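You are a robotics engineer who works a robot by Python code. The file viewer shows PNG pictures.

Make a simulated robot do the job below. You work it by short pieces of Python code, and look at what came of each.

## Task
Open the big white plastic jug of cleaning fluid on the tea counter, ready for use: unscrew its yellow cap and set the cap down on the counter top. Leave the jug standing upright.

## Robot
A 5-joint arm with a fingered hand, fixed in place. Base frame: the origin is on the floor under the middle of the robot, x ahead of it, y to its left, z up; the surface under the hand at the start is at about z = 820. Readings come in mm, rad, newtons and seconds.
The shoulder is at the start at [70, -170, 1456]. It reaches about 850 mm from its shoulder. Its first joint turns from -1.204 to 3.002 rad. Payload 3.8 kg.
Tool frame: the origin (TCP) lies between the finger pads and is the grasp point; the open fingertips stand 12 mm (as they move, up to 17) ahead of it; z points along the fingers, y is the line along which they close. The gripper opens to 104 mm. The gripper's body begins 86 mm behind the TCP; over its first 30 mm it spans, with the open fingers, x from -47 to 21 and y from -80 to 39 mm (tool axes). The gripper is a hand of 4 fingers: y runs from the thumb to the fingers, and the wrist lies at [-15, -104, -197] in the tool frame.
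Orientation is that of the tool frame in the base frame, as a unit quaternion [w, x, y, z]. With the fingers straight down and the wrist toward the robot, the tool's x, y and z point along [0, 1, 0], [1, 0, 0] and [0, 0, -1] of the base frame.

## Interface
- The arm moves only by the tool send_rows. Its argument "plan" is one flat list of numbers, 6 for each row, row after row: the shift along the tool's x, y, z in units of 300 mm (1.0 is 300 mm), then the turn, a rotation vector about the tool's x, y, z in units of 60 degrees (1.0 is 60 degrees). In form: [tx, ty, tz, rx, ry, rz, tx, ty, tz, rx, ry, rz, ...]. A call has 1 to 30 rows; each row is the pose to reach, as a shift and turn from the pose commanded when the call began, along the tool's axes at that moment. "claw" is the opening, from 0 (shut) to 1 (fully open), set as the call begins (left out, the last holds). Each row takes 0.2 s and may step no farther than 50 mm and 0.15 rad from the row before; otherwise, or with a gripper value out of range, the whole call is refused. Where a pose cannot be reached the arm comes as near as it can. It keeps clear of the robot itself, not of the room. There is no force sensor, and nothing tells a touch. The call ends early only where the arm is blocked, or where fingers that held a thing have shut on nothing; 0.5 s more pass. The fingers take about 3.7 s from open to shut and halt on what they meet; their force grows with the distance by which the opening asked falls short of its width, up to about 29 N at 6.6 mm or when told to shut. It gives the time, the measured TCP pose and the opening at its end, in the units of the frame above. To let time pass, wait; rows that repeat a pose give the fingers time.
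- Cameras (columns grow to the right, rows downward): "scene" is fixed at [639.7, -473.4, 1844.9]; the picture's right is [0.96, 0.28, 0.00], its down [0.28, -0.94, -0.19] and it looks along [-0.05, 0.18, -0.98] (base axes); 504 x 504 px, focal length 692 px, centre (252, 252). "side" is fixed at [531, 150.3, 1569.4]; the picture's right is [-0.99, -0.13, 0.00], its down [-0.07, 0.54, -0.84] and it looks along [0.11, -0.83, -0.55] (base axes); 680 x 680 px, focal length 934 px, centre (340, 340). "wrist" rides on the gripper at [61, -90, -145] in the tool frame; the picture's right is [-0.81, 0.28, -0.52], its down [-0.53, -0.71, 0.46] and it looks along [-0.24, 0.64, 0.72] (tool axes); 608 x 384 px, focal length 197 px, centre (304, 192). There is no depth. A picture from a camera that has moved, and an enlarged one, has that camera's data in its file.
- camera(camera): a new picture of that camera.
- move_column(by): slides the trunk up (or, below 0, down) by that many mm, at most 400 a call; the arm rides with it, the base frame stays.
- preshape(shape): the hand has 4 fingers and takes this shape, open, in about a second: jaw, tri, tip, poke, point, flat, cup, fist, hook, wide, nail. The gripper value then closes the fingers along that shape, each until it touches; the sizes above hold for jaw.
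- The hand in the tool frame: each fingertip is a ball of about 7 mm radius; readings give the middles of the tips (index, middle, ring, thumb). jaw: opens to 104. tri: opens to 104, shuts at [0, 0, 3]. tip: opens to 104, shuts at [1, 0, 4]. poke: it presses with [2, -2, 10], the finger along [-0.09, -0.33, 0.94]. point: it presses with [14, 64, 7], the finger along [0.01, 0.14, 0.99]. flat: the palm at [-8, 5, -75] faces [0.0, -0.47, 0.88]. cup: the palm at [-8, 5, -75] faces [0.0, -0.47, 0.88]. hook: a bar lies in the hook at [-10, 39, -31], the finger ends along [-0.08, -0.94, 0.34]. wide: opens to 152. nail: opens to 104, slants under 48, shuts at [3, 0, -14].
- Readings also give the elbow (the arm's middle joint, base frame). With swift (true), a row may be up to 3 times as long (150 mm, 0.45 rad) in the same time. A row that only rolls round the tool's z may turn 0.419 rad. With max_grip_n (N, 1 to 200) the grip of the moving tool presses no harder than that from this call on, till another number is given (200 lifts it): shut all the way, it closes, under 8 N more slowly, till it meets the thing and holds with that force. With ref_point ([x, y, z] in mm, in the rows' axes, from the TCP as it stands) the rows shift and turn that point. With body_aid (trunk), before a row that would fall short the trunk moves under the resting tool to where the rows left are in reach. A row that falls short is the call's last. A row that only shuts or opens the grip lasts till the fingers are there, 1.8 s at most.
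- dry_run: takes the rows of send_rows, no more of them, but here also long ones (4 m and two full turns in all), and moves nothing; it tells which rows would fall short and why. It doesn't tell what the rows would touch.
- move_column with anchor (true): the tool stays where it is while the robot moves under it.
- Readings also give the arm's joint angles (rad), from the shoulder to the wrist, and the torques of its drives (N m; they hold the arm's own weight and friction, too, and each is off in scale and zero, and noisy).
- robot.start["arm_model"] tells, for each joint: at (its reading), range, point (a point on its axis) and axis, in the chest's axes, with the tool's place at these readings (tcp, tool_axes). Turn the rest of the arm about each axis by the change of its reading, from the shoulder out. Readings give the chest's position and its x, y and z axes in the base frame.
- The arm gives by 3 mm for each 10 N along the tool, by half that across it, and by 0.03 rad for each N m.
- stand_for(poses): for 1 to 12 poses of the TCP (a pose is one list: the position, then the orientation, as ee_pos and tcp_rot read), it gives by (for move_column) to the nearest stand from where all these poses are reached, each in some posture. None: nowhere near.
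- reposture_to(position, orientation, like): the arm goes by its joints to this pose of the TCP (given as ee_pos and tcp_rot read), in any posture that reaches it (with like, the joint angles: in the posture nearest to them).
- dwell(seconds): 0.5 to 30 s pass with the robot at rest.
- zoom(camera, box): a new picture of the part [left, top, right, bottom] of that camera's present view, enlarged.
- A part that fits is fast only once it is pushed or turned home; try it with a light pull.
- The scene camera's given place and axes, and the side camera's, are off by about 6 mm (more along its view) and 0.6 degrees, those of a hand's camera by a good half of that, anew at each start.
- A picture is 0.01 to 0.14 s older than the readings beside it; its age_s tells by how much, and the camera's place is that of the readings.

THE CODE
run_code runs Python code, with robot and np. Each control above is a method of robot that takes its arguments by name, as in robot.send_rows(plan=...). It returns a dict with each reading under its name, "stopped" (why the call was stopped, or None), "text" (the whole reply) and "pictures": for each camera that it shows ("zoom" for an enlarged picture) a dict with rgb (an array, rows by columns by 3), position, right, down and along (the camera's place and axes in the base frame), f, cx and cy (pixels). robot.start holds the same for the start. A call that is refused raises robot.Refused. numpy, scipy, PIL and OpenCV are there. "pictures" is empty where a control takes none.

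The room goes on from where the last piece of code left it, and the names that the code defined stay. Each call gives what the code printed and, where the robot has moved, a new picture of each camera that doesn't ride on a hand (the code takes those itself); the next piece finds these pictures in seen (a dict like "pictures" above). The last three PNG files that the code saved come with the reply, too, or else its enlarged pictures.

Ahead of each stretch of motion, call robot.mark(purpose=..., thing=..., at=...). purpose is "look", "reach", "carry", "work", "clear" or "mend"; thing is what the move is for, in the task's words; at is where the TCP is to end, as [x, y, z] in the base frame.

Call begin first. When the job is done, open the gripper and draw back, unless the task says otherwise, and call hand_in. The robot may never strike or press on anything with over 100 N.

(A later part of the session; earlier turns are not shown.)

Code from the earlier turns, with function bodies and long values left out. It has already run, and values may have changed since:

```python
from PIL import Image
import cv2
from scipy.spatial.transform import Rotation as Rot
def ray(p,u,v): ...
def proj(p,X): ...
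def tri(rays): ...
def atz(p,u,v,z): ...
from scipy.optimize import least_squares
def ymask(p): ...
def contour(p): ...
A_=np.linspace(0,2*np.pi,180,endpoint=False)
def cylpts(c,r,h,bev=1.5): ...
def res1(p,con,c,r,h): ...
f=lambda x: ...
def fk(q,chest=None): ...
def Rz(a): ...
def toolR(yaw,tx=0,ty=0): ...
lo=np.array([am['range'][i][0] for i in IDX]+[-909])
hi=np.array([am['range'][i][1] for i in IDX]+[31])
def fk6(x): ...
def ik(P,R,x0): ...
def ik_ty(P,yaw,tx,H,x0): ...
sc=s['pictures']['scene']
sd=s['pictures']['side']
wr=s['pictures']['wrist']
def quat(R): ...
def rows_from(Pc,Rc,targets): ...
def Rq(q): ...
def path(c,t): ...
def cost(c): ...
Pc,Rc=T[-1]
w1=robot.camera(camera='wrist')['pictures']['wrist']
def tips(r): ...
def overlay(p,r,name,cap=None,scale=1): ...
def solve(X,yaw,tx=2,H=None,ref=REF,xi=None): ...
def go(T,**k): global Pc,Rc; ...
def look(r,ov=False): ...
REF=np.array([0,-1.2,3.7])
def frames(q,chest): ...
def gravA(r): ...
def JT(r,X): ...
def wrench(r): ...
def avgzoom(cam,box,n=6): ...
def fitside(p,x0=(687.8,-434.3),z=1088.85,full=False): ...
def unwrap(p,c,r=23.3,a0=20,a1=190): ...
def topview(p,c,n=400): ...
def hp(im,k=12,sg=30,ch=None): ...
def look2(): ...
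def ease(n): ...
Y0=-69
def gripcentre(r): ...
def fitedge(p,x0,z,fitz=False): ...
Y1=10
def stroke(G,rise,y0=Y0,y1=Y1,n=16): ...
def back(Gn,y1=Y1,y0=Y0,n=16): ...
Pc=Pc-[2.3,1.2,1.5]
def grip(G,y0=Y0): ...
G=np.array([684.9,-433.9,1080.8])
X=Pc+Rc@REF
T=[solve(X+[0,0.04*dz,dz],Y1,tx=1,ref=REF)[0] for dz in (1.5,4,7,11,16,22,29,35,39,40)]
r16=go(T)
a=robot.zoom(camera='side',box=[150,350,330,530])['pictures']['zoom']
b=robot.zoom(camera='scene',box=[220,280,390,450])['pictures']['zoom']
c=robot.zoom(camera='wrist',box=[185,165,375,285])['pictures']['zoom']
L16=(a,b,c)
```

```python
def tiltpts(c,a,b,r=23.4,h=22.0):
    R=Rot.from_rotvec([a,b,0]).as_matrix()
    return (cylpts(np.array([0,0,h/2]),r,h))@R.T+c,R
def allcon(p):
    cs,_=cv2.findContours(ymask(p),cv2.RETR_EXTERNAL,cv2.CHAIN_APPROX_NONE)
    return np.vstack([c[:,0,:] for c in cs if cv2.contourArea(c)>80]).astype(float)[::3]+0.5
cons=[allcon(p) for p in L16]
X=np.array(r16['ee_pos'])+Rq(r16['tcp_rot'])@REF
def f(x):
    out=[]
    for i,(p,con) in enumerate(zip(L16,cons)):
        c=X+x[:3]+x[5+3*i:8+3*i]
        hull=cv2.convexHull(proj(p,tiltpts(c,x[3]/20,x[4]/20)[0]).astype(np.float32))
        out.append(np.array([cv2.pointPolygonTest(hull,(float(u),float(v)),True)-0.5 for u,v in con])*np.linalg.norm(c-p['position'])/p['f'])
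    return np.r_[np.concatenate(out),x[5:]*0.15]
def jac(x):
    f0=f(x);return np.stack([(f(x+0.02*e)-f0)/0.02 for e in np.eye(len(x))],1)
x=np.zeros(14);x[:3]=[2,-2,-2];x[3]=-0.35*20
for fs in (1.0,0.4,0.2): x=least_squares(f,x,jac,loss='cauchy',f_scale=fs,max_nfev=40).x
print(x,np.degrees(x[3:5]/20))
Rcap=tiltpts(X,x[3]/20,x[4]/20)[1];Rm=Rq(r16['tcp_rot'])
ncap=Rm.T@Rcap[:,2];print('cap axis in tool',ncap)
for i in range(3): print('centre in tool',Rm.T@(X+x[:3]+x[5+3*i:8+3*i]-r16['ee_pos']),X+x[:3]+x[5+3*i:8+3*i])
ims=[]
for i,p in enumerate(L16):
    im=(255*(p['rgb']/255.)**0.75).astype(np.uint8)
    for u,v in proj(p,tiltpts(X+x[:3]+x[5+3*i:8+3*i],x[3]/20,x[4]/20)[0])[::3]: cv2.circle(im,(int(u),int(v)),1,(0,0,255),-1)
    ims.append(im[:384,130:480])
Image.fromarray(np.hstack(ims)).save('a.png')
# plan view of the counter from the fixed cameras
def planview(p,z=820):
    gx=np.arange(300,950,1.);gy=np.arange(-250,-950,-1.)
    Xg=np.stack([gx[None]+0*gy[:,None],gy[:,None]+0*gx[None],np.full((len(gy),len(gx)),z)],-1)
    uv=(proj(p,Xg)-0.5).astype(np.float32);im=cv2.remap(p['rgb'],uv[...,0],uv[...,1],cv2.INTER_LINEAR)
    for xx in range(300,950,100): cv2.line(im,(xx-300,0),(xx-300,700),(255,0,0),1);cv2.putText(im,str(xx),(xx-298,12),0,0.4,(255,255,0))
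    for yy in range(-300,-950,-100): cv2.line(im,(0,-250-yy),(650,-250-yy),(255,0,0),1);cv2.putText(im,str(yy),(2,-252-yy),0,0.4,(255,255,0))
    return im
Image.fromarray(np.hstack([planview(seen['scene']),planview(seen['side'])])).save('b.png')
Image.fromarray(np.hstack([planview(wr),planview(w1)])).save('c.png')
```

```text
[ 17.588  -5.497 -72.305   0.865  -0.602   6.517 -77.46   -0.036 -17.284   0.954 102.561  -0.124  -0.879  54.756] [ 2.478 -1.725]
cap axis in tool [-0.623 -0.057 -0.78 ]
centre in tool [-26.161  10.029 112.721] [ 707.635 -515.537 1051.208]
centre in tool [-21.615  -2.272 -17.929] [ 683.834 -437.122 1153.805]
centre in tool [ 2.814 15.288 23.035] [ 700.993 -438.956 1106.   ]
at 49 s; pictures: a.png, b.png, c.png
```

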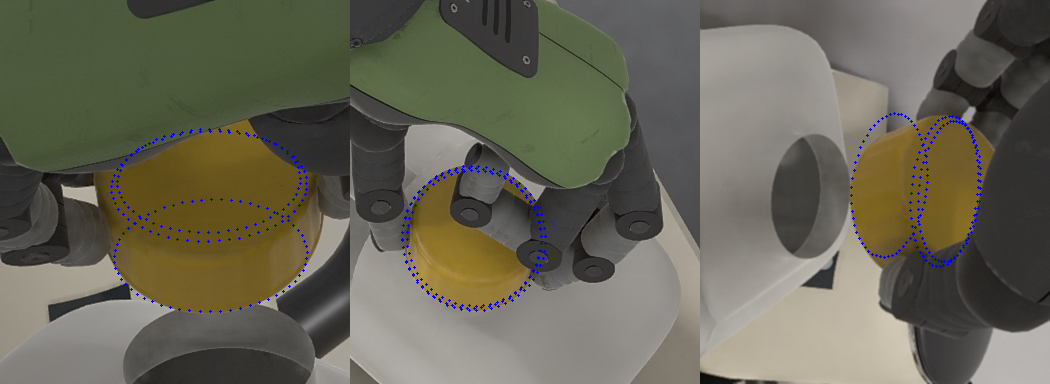

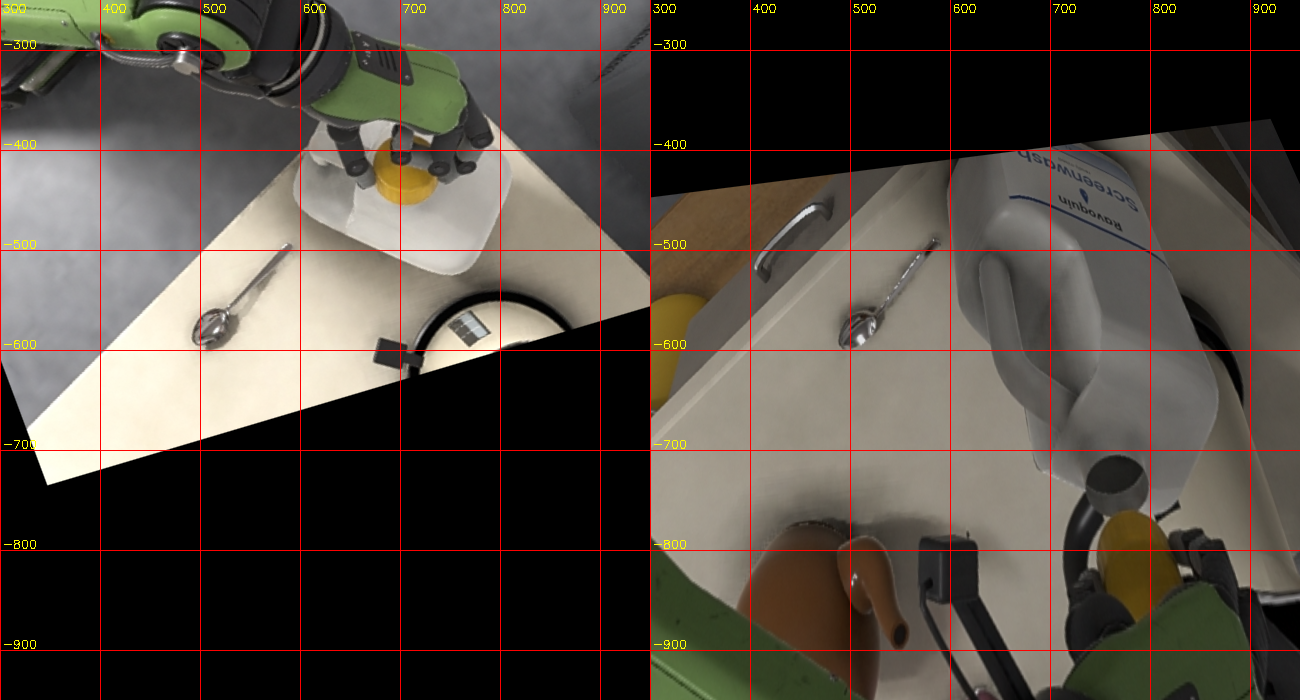

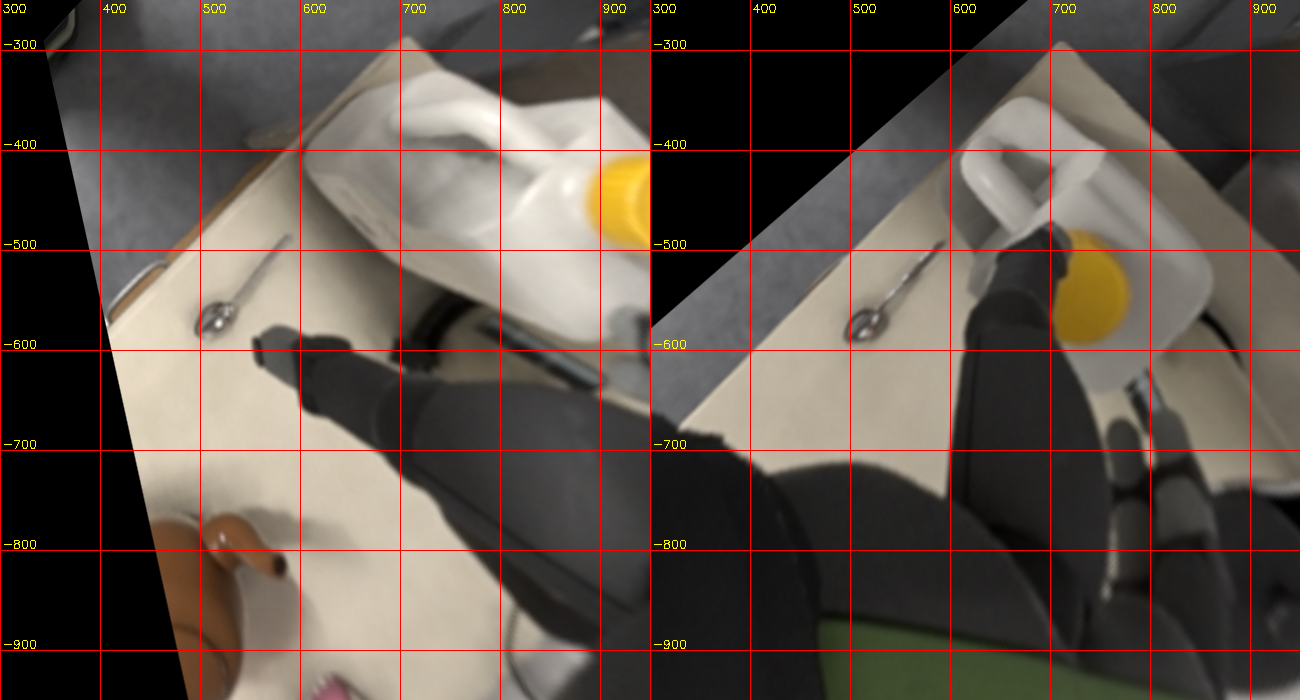

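```python
rims=[[(345,272),(300,264),(400,255),(430,225),(260,238)],[(200,255),(220,276),(250,283),(280,279)],[(333,175),(336,205),(343,137),(350,240),(340,222)]]
ring=np.stack([np.cos(A_),np.sin(A_),0*A_],1)
def f(x):
    out=[]
    for i,(p,con) in enumerate(zip(L16,cons)):
        c=X+x[:3]+x[5+3*i:8+3*i]
        P_,R_=tiltpts(c,x[3]/20,x[4]/20);k=np.linalg.norm(c-p['position'])/p['f']
        hull=cv2.convexHull(proj(p,P_).astype(np.float32))
        d=np.array([cv2.pointPolygonTest(hull,(float(u),float(v)),True)-0.5 for u,v in con])*k
        out.append(np.where(d>0,CL*np.tanh(d/CL),d))
        hull=cv2.convexHull(proj(p,(ring*22.5+[0,0,10.3])@R_.T+c).astype(np.float32))
        out.append(3*k*np.array([cv2.pointPolygonTest(hull,(float(u),float(v)),True) for u,v in rims[i]]))
    return np.r_[np.concatenate(out),x[5:]*0.5]
x=np.zeros(14);x[:3]=[3,-2,-1];x[3]=-0.42*20
for CL in (1.5,0.7,0.35): x=least_squares(f,x,jac,max_nfev=40).x
print(x,np.degrees(x[3:5]/20))
Rcap=tiltpts(X,x[3]/20,x[4]/20)[1]
ncap=Rm.T@Rcap[:,2];print('cap axis in tool',ncap)
for i in range(3): print('centre in tool',Rm.T@(X+x[:3]+x[5+3*i:8+3*i]-r16['ee_pos']),X+x[:3]+x[5+3*i:8+3*i])
ims=[]
for i,p in enumerate(L16):
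    im=(255*(p['rgb']/255.)**0.75).astype(np.uint8)
    for u,v in proj(p,tiltpts(X+x[:3]+x[5+3*i:8+3*i],x[3]/20,x[4]/20)[0])[::3]: cv2.circle(im,(int(u),int(v)),1,(0,0,255),-1)
    ims.append(im[:384,130:480])
Image.fromarray(np.hstack(ims)).save('a.png')
print('switch',tri([ray(sc,259,483),ray(wr,160+287*290/608,130+234*183/384)]))
print('corner',tri([ray(sc,332,279),ray(wr,160+60*290/608,130+107*183/384),ray(w1,201,342)]))
print('spoon end',tri([ray(sc,215,387),ray(sd,364,612),ray(w1,319,304),ray(wr,160+167*290/608,130+280*183/384)]))
print('spout',tri([ray(sd,421,388),ray(wr,348,322)]))
```

```text
[ 2.383  1.526 -1.896 -7.247 -2.577 -0.98  -0.162 -0.783 -0.305 -3.362 -0.09   1.285  3.525  0.874] [-20.762  -7.382]
cap axis in tool [-0.253 -0.083 -0.964]
centre in tool [2.464 0.466 5.17 ] [ 684.932 -431.216 1120.87 ]
centre in tool [-0.578  0.579  6.553] [ 685.607 -434.416 1121.563]
centre in tool [4.061 3.286 1.859] [ 687.197 -427.529 1122.526]
switch (array([ 690.151, -593.894,  855.32 ]), [np.float64(6.104974680494508), np.float64(6.104974680494362)])
corner (array([ 710.762, -288.852,  815.726]), [np.float64(2.892329480940143), np.float64(5.450034686581896), np.float64(2.6039538873598365)])
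spoon end (array([ 590.516, -490.733,  820.342]), [np.float64(3.2139992398379507), np.float64(2.8546901402049025), np.float64(2.2518949406610873), np.float64(4.411054987417198)])
spout (array([ 547.609, -703.349,  952.439]), [np.float64(0.0019681377557913414), np.float64(0.001968137755851702)])
at 49 s; pictures: a.png
```

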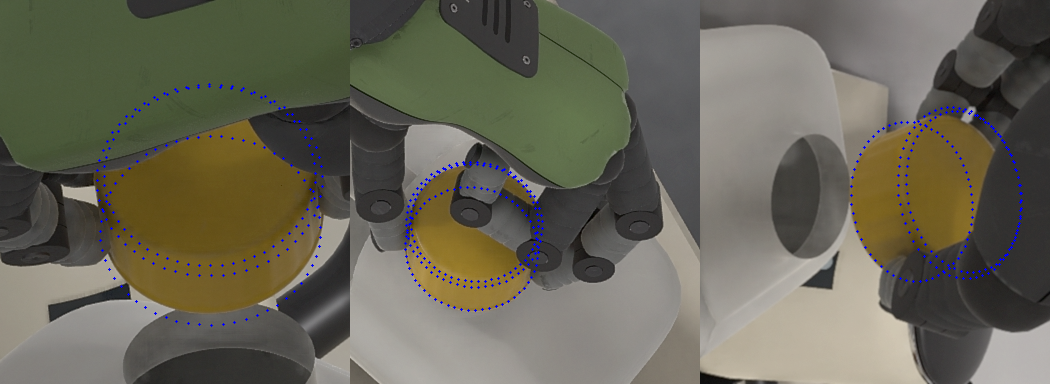

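```python
c0,c1,c2=cons
sel=[c0[(c0[:,1]>265)|((c0[:,0]>400)&(c0[:,1]>222))|((c0[:,0]<235)&(c0[:,1]>178)&(c0[:,1]<200))],
     c1[((c1[:,1]>288))|((c1[:,0]<215)&(c1[:,1]>255))|((c1[:,0]<238)&(c1[:,1]<178))|((c1[:,0]<215)&(c1[:,1]<205))],
     c2[((c2[:,0]<308))|((c2[:,0]<345)&(c2[:,1]<150))|((c2[:,0]>385)&(c2[:,0]<420)&(c2[:,1]<145))]]
def f(x):
    out=[]
    for i,(p,con) in enumerate(zip(L16,sel)):
        c=X+x[:3]+x[5+3*i:8+3*i]
        P_,R_=tiltpts(c,x[3]/20,x[4]/20);k=np.linalg.norm(c-p['position'])/p['f']
        hull=cv2.convexHull(proj(p,P_).astype(np.float32))
        out.append(np.array([cv2.pointPolygonTest(hull,(float(u),float(v)),True)-0.5 for u,v in con])*k)
        hull=cv2.convexHull(proj(p,(ring*22.5+[0,0,10.3])@R_.T+c).astype(np.float32))
        out.append(1*k*np.array([cv2.pointPolygonTest(hull,(float(u),float(v)),True) for u,v in rims[i]]))
    return np.r_[np.concatenate(out),x[5:]*0.3]
x=least_squares(f,x,jac,max_nfev=60).x
print(x,np.degrees(x[3:5]/20),np.std(f(x)))
Rcap=tiltpts(X,x[3]/20,x[4]/20)[1]
ncap=Rm.T@Rcap[:,2];print('cap axis in tool',ncap)
for i in range(3): print('centre in tool',Rm.T@(X+x[:3]+x[5+3*i:8+3*i]-r16['ee_pos']),X+x[:3]+x[5+3*i:8+3*i])
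ims=[]
for i,p in enumerate(L16):
    im=(255*(p['rgb']/255.)**0.75).astype(np.uint8)
    for u,v in proj(p,tiltpts(X+x[:3]+x[5+3*i:8+3*i],x[3]/20,x[4]/20)[0])[::3]: cv2.circle(im,(int(u),int(v)),1,(0,0,255),-1)
    for u,v in sel[i]: im[int(v),int(u)]=(255,0,0)
    ims.append(im[:384,130:480])
Image.fromarray(np.hstack(ims)).save('a.png')
```

```text
[  6.247  -4.902 -10.811  -8.056  -1.782  -1.579  -4.578   2.217  -2.67    3.159  -4.205   4.249   1.417   1.986] [-23.078  -5.104] 0.587762950526474
cap axis in tool [-0.222 -0.038 -0.974]
centre in tool [-3.077  1.976 16.582] [ 688.198 -442.059 1114.955]
centre in tool [ 7.018  2.333 17.1  ] [ 687.107 -434.322 1108.533]
centre in tool [ 0.942  8.734 13.731] [ 694.025 -436.065 1114.725]
at 49 s; pictures: a.png
```

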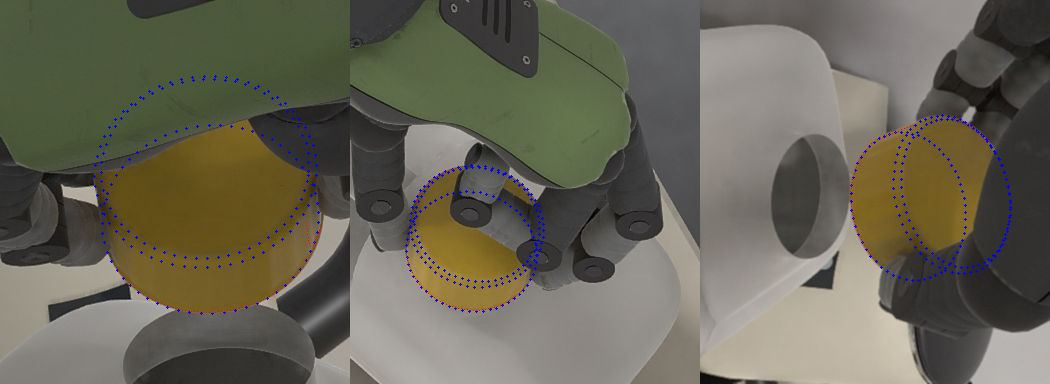

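```python
CC=np.array([1.,0,4.3])
def solve_level(Xc,H,xi=None):
    def f(v):
        p,r,_=fk6(np.r_[v,H]);return np.r_[p+r@CC-Xc,300*((r@ncap)[:2])]
    r=least_squares(f,np.array([0.9,0.7,1.0,-1.2,0.]) if xi is None else xi,bounds=(lo[:5],hi[:5]))
    return r.x,np.linalg.norm(r.fun)
PL=np.array([458,-660,831.])
for H in (-120,-160,-200,-240):
    v,e=solve_level(PL,H);p,R,pts=fk6(np.r_[v,H])
    print(H,v,round(e,2),'yaw',round(np.degrees(np.arctan2(R[1,1],R[0,1])),1),'elbow',pts[3],'wrist',pts[5],'cam',p+R@[61,-90,-145])
for t in ([24,60,-20],[-20,62,-20],[-47,40,-60],[0,-50,0],[9,26,11],[0,-30,11]): print(t,p+R@t)
# teapot outline from the side picture
for z in (870,885): print('teapot centre',atz(sd,493,392,z),'left',atz(sd,437,392,z))
w=robot.camera(camera='wrist')['pictures']['wrist']
im=cv2.resize(w['rgb'],None,fx=2,fy=2,interpolation=cv2.INTER_CUBIC);Image.fromarray(im).save('a.png')
im=sd['rgb'].copy()
for u,v_ in proj(sd,cylpts(PL+[0,0,11],23,22))[::3]: cv2.circle(im,(int(u),int(v_)),1,(255,255,0),-1)
Image.fromarray(im).save('b.png')
```

```text
-120 [ 0.602  0.703  0.496 -0.9    0.717] 0.0 yaw -65.7 elbow [ 241.25  -389.471 1138.733] wrist [ 444.866 -559.678 1034.808] cam [ 506.677 -544.886  966.536]
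-160 [ 0.582  0.733  0.666 -1.13   0.826] 0.0 yaw -73.6 elbow [ 233.449 -397.349 1101.063] wrist [ 458.763 -558.825 1034.808] cam [ 522.021 -552.66   966.536]
-200 [ 0.598  0.763  0.771 -1.307  0.888] 0.0 yaw -79.7 elbow [ 232.657 -404.722 1069.339] wrist [ 469.489 -559.476 1034.808] cam [ 533.044 -560.055  966.536]
-240 [ 0.628  0.792  0.851 -1.452  0.915] 0.0 yaw -84.1 elbow [ 234.153 -411.749 1039.952] wrist [ 477.122 -560.645 1034.808] cam [ 540.449 -566.07   966.536]
[24, 60, -20] [ 491.92  -717.473  847.304]
[-20, 62, -20] [ 449.491 -724.243  856.999]
[-47, 40, -60] [ 430.06  -705.859  902.797]
[0, -50, 0] [ 452.856 -610.469  837.298]
[9, 26, 11] [ 466.919 -684.882  821.715]
[0, -30, 11] [ 452.44  -630.197  825.826]
teapot centre [ 459.06  -820.262  870.   ] left [ 529.297 -811.356  870.   ]
teapot centre [ 460.603 -799.447  885.   ] left [ 529.334 -790.731  885.   ]
at 49 s; pictures: a.png, b.png
```

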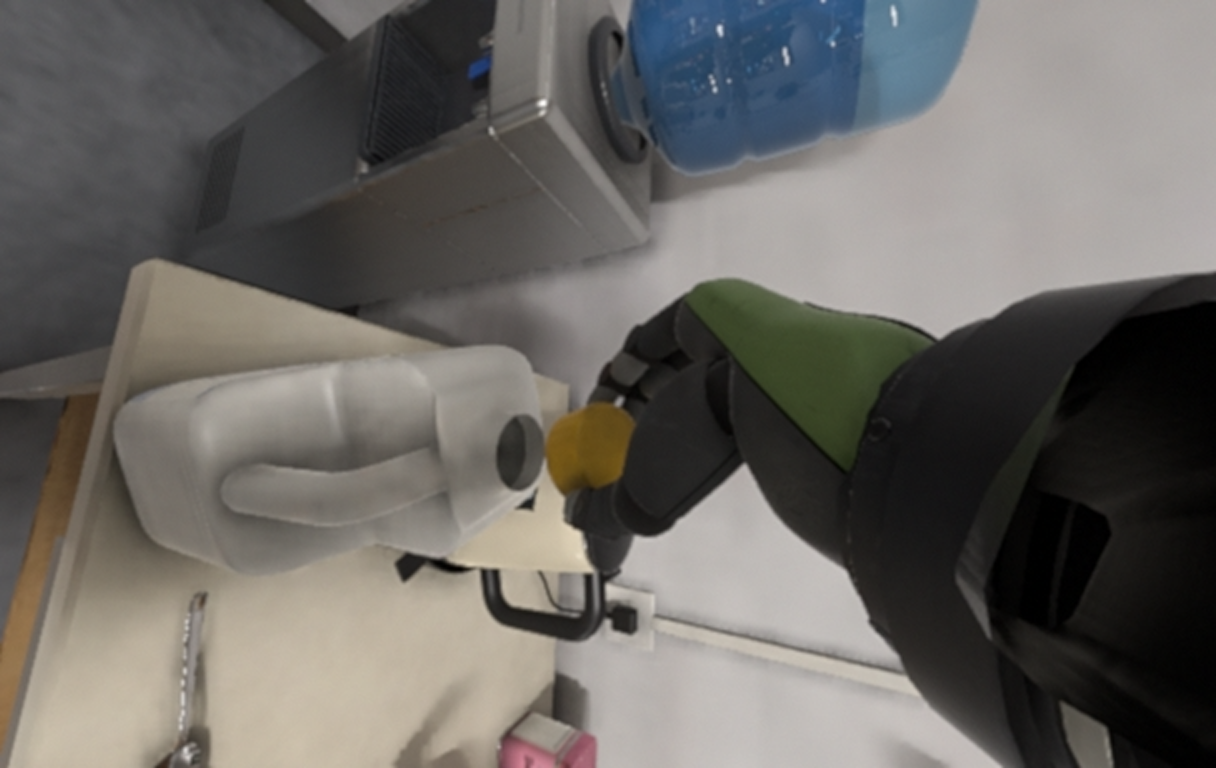

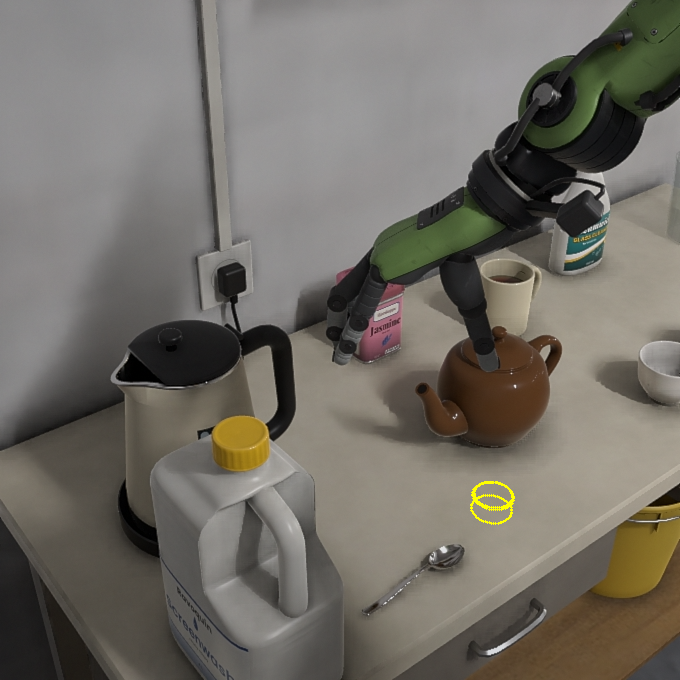

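```python
PL=np.array([452,-643,831.])
v,e=solve_level(PL+[0,0,45],-160);pe,Re,pts=fk6(np.r_[v,0]);print(v,e,pe)
yaw_e=np.degrees(np.arctan2(Re[1,1],Re[0,1]));tx_e=-np.degrees(np.arcsin(Re[2,1]));print(yaw_e,tx_e)
Xa=Pc+Rc@REF;Xb=pe+Re@REF
T=[];xi=None
for k in ease(17):
    Xk=Xa*(1-k)+Xb*k;Xk[2]=Xa[2]+(Xb[2]-Xa[2])*k**3+40*k*(1-k)
    t,xi=solve(Xk,Y1+(yaw_e-Y1)*k,tx=1+(tx_e-1)*k,ref=REF,xi=xi);T.append(t)
print(np.array([t[0] for t in T])[::2],Rot.from_matrix(T[-1][1]@Re.T).magnitude(),max(Rot.from_matrix(T[i][1].T@T[i+1][1]).magnitude() for i in range(len(T)-1)))
robot.mark(purpose='carry',thing='yellow cap: to the counter top',at=[float(a) for a in PL-Re@CC])
r17=go(T)
assert r17['stopped'] is None and r17['finger_gap']>30 and np.linalg.norm(np.array(r17['ee_pos'])-Pc)<6
r18=robot.move_column(by=-160);print(r18['text'])
Pc=Pc-[0,0,160];Hc=-160.
def look3(X):
    out=[]
    for n,cam,cp,hw in (('a','side',sd,70),('b','scene',sc,50)):
        u,v=proj(cp,X);Wd=cp['rgb'].shape[0]
        u=int(np.clip(u,hw,Wd-hw));v=int(np.clip(v,hw,Wd-hw))
        out.append(robot.zoom(camera=cam,box=[u-hw,v-hw,u+hw,v+hw])['pictures']['zoom'])
    out.append(robot.zoom(camera='wrist',box=[150,130,450,320])['pictures']['zoom'])
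    for n,p in zip('abc',out): Image.fromarray((255*(p['rgb']/255.)**0.75).astype(np.uint8)).save(n+'.png')
    return out
L18=look3(PL+[0,0,30])
```

```text
[ 0.552  0.759  0.879 -1.429  0.983] 5.383912716656429e-13 [ 451.997 -643.168 1040.412]
-84.46281015922584 2.1626694046530317
[[ 679.756 -435.505 1126.223]
 [ 660.349 -453.557 1129.164]
 [ 632.212 -479.606 1131.55 ]
 [ 597.763 -511.297 1130.331]
 [ 560.326 -545.496 1122.137]
 [ 523.686 -578.746 1105.343]
 [ 491.534 -607.751 1081.994]
 [ 466.951 -629.812 1057.926]
 [ 451.997 -643.168 1040.412]] 1.4359424122007277e-08 0.1359097480277252
stopped None t 52.5 err [ 0.403 -0.232  1.088] [-0.041  0.051 -0.005] gap 38.6 [[9.2, 25.7, 3.7], [-8.2, 25.1, 3.4], [-24.5, -5.0, -64.4], [0.1, -29.8, 3.2]] [10.72, 11.47, -1.0, 3.86, -0.14, -0.06, 0.08] [0.9, 0.6, 1455.7]
time: 54.8
ee_pos: [452.1, -642.2, 882.3]
tcp_rot: [-0.012, 0.992, 0.05, -0.113]
finger_gap: 38.6
shape: tri
fingertips: [[9.2, 25.7, 3.7], [-8.2, 25.1, 3.4], [-24.5, -5.0, -64.4], [0.1, -29.8, 3.2]]
joint angles: [0.553, 0.761, 0.0, 0.88, 0.0, -1.431, 0.981]
joint torques: [10.69, 10.49, -1.0, 3.32, -0.1, 0.09, 0.07]
elbow: [223.6, -401.9, 1103.0]
trunk travel left (down, up): [-749.0, 191.0]
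chest position: [0.1, -1.9, 1296.3]
chest axes: [[1.0, 0.0, 0.0001], [0.0, 1.0, 0.0001], [-0.0001, -0.0001, 1.0]]
at 55 s; pictures: scene, side, a.png, b.png, c.png
```

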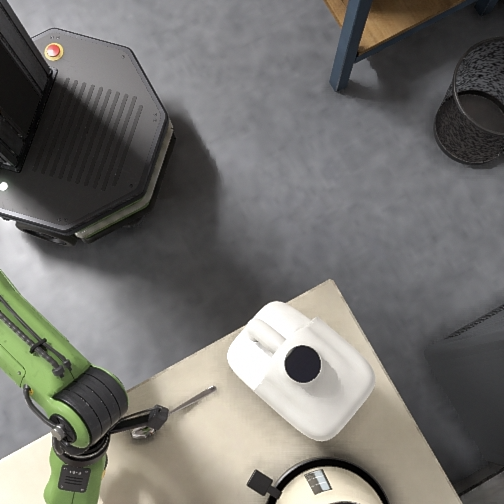

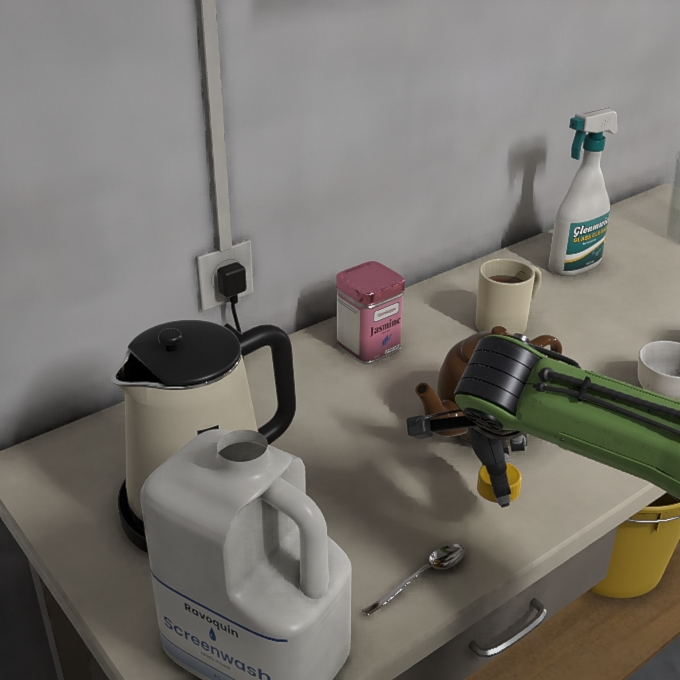

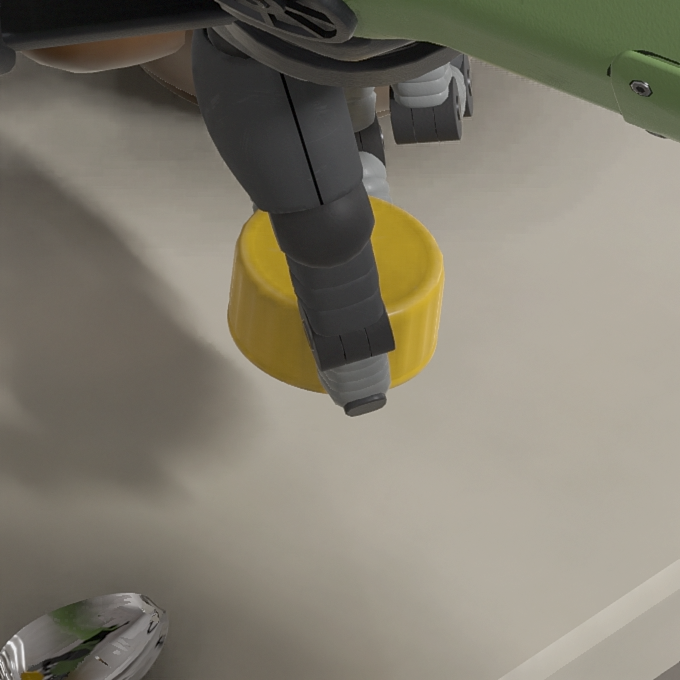

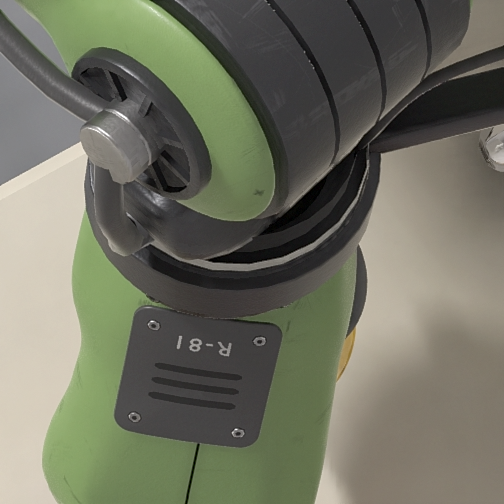

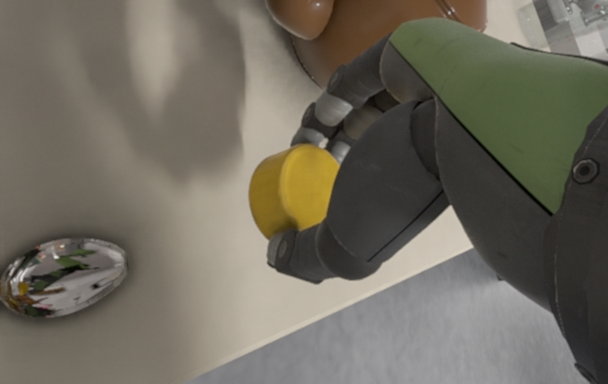

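```python
T=[];xi=v
for dz in (40,31,21,12,6,2,-0.5,-2):
    xi,e=solve_level(PL+[0,0,dz],Hc,xi);assert e<0.1
    p,R,_=fk6(np.r_[xi,Hc]);T.append((p,R))
r19=go(T)
G=PL+[0,0,45];wrench(r18);G=PL;wrench(r19);print(r19['ee_pos'],tips(r19))
L19=look3(PL+[0,0,10])
```

```text
stopped None t 56.6 err [-0.018 -1.133  2.588] [-0.015 -0.134 -0.18 ] gap 38.6 [[9.2, 25.7, 3.7], [-8.2, 25.1, 3.4], [-24.5, -5.0, -64.4], [0.1, -29.8, 3.2]] [9.85, 9.64, -1.09, 2.34, -0.1, -0.01, 0.02] [0.0, -1.8, 1296.4]
dtau [-0.259 -0.604 -0.221  0.049  0.044] wrench [ 0.486 -0.054 -1.293  0.011  0.006 -0.035]
dtau [-0.87  -1.514 -1.17  -0.093 -0.006] wrench [ 0.607 -0.681 -4.013  0.125  0.113 -0.057]
[452.0, -644.3, 836.0] [[ 465.566 -667.354  829.42 ]
 [ 448.974 -670.638  833.561]
 [ 441.965 -644.026  904.351]
 [ 444.83  -615.27   833.96 ]]
at 57 s; pictures: scene, side, a.png, b.png, c.png
```

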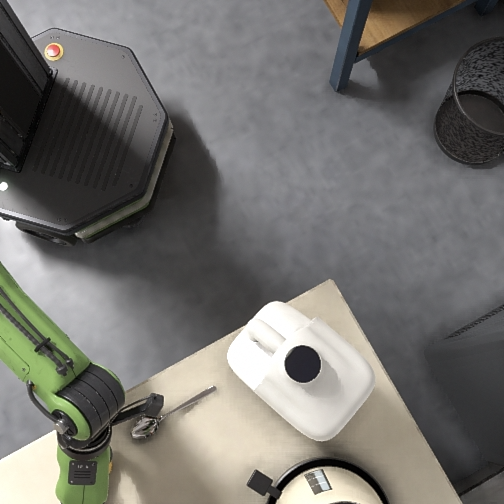

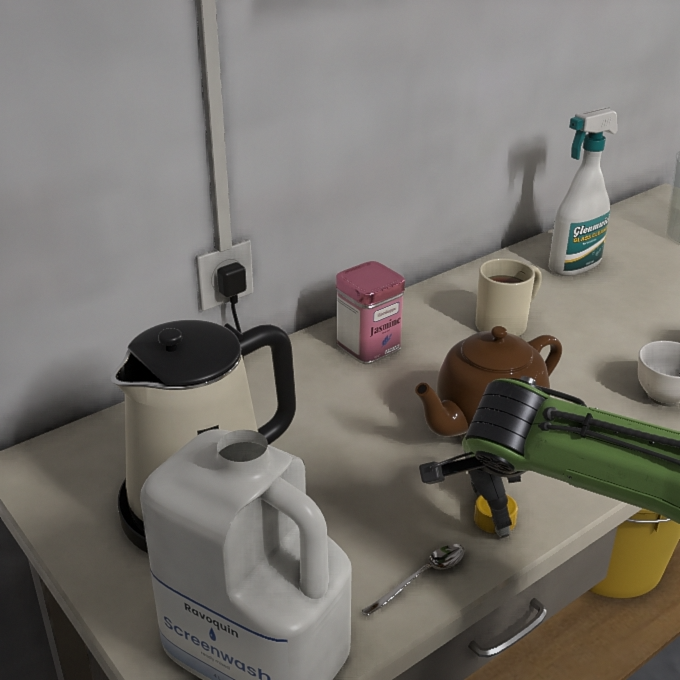

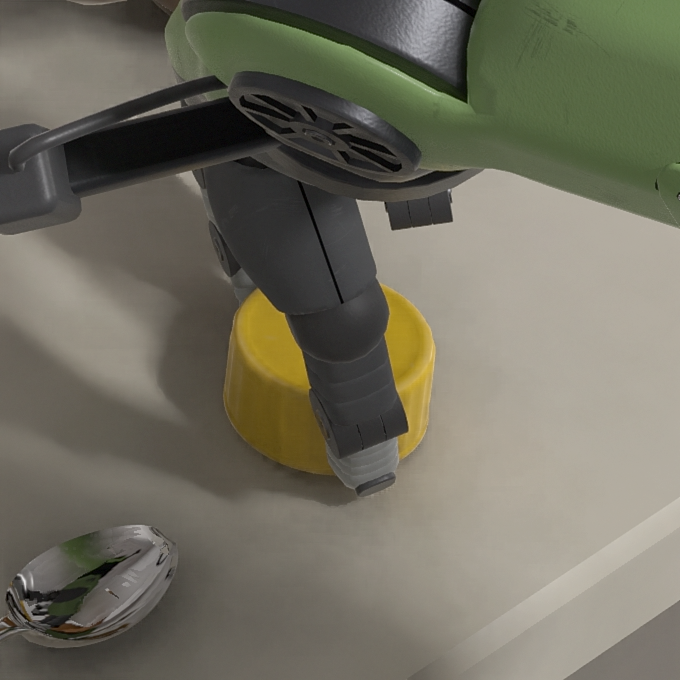

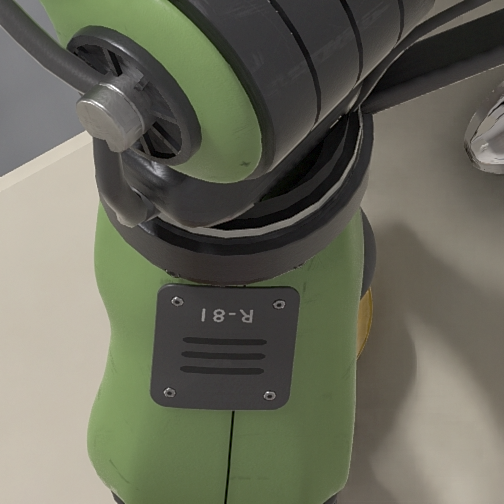

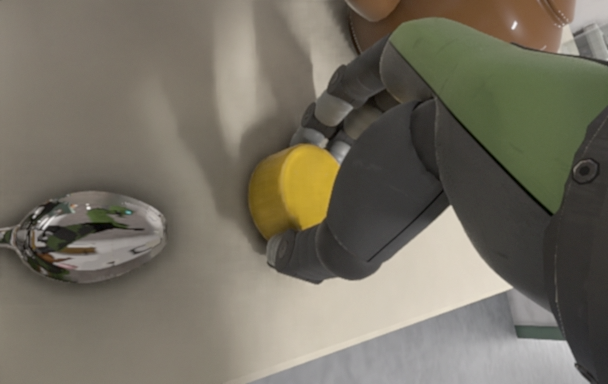

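```python
yaw_e=np.degrees(np.arctan2(Rc[1,1],Rc[0,1]));tx_e=-np.degrees(np.arcsin(Rc[2,1]))
Xa=Pc+Rc@REF;T=[];xi_=np.r_[xi,-0.2]
for dz,bk in ((1,0),(2,0),(3,0),(5,0),(12,0),(26,0),(46,3),(70,10),(95,20),(117,31),(133,40),(140,45)):
    t,xi_=solve(Xa+[-0.6*bk,0.8*bk,dz],yaw_e,tx=tx_e,ref=REF,xi=xi_);T.append(t)
print(xi_)
robot.mark(purpose='clear',thing='yellow cap',at=[float(a) for a in T[-1][0]])
r20=go(T,claw=0.62)
a=robot.zoom(camera='side',box=[110,390,400,680])['pictures']['zoom']
b=robot.zoom(camera='scene',box=[220,280,390,450])['pictures']['zoom']
c=robot.camera(camera='wrist')['pictures']['wrist']
u,v_=proj(c,PL);print(u,v_)
c=robot.zoom(camera='wrist',box=[150,170,450,360])['pictures']['zoom']
for n,p in zip('abc',(a,b,c)): Image.fromarray(p['rgb']).save(n+'.png')
```

```text
[ 0.474  0.828  1.299 -1.838  0.775 -0.422]
stopped None t 59.4 err [ 0.306 -0.497 -0.079] [-0.175 -0.178  0.084] gap 63.8 [[8.6, 39.3, 4.0], [-7.7, 39.4, 4.7], [-25.9, -7.1, -55.8], [0.6, -40.7, 2.4]] [9.89, 11.58, -1.07, 3.21, -0.12, -0.06, 0.0] [0.1, -2.0, 1296.4]
225.28933605327643 204.3210160119866
at 59 s; pictures: scene, side, a.png, b.png, c.png
```

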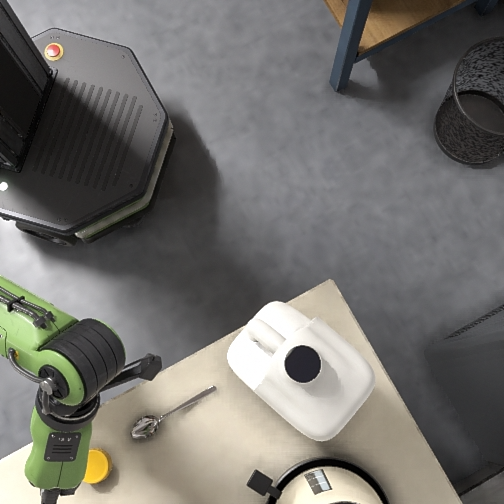

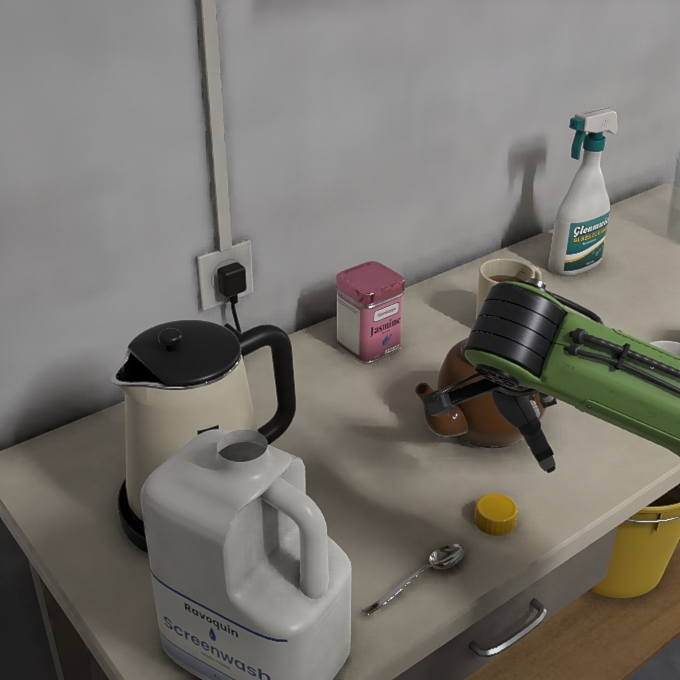

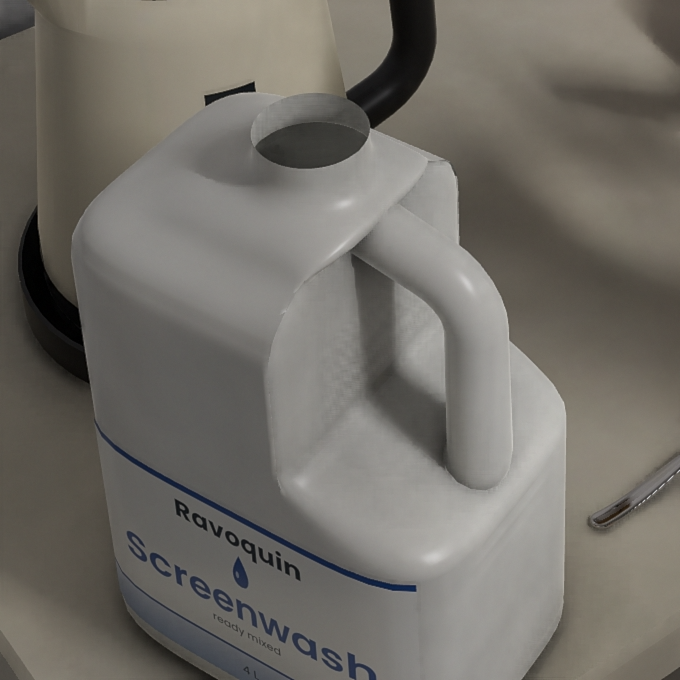

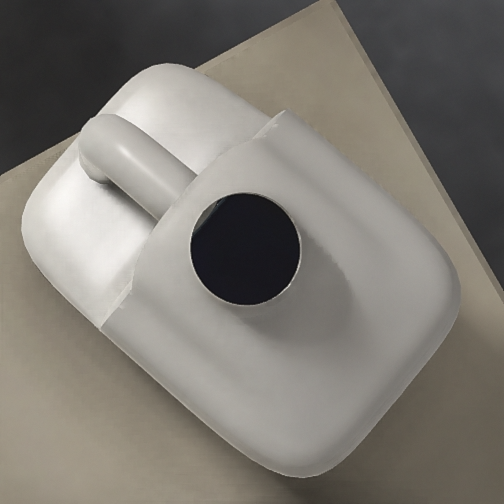

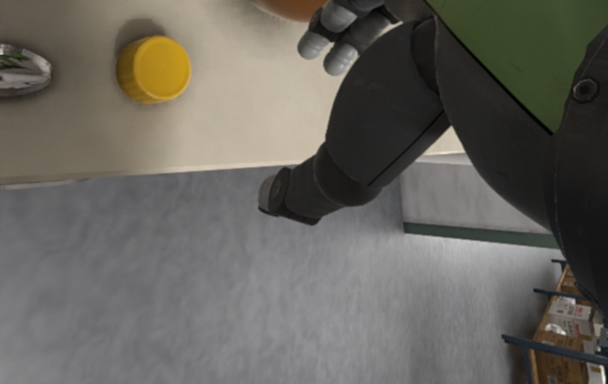

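Request:
hand_in()

```text
Handed in.
```

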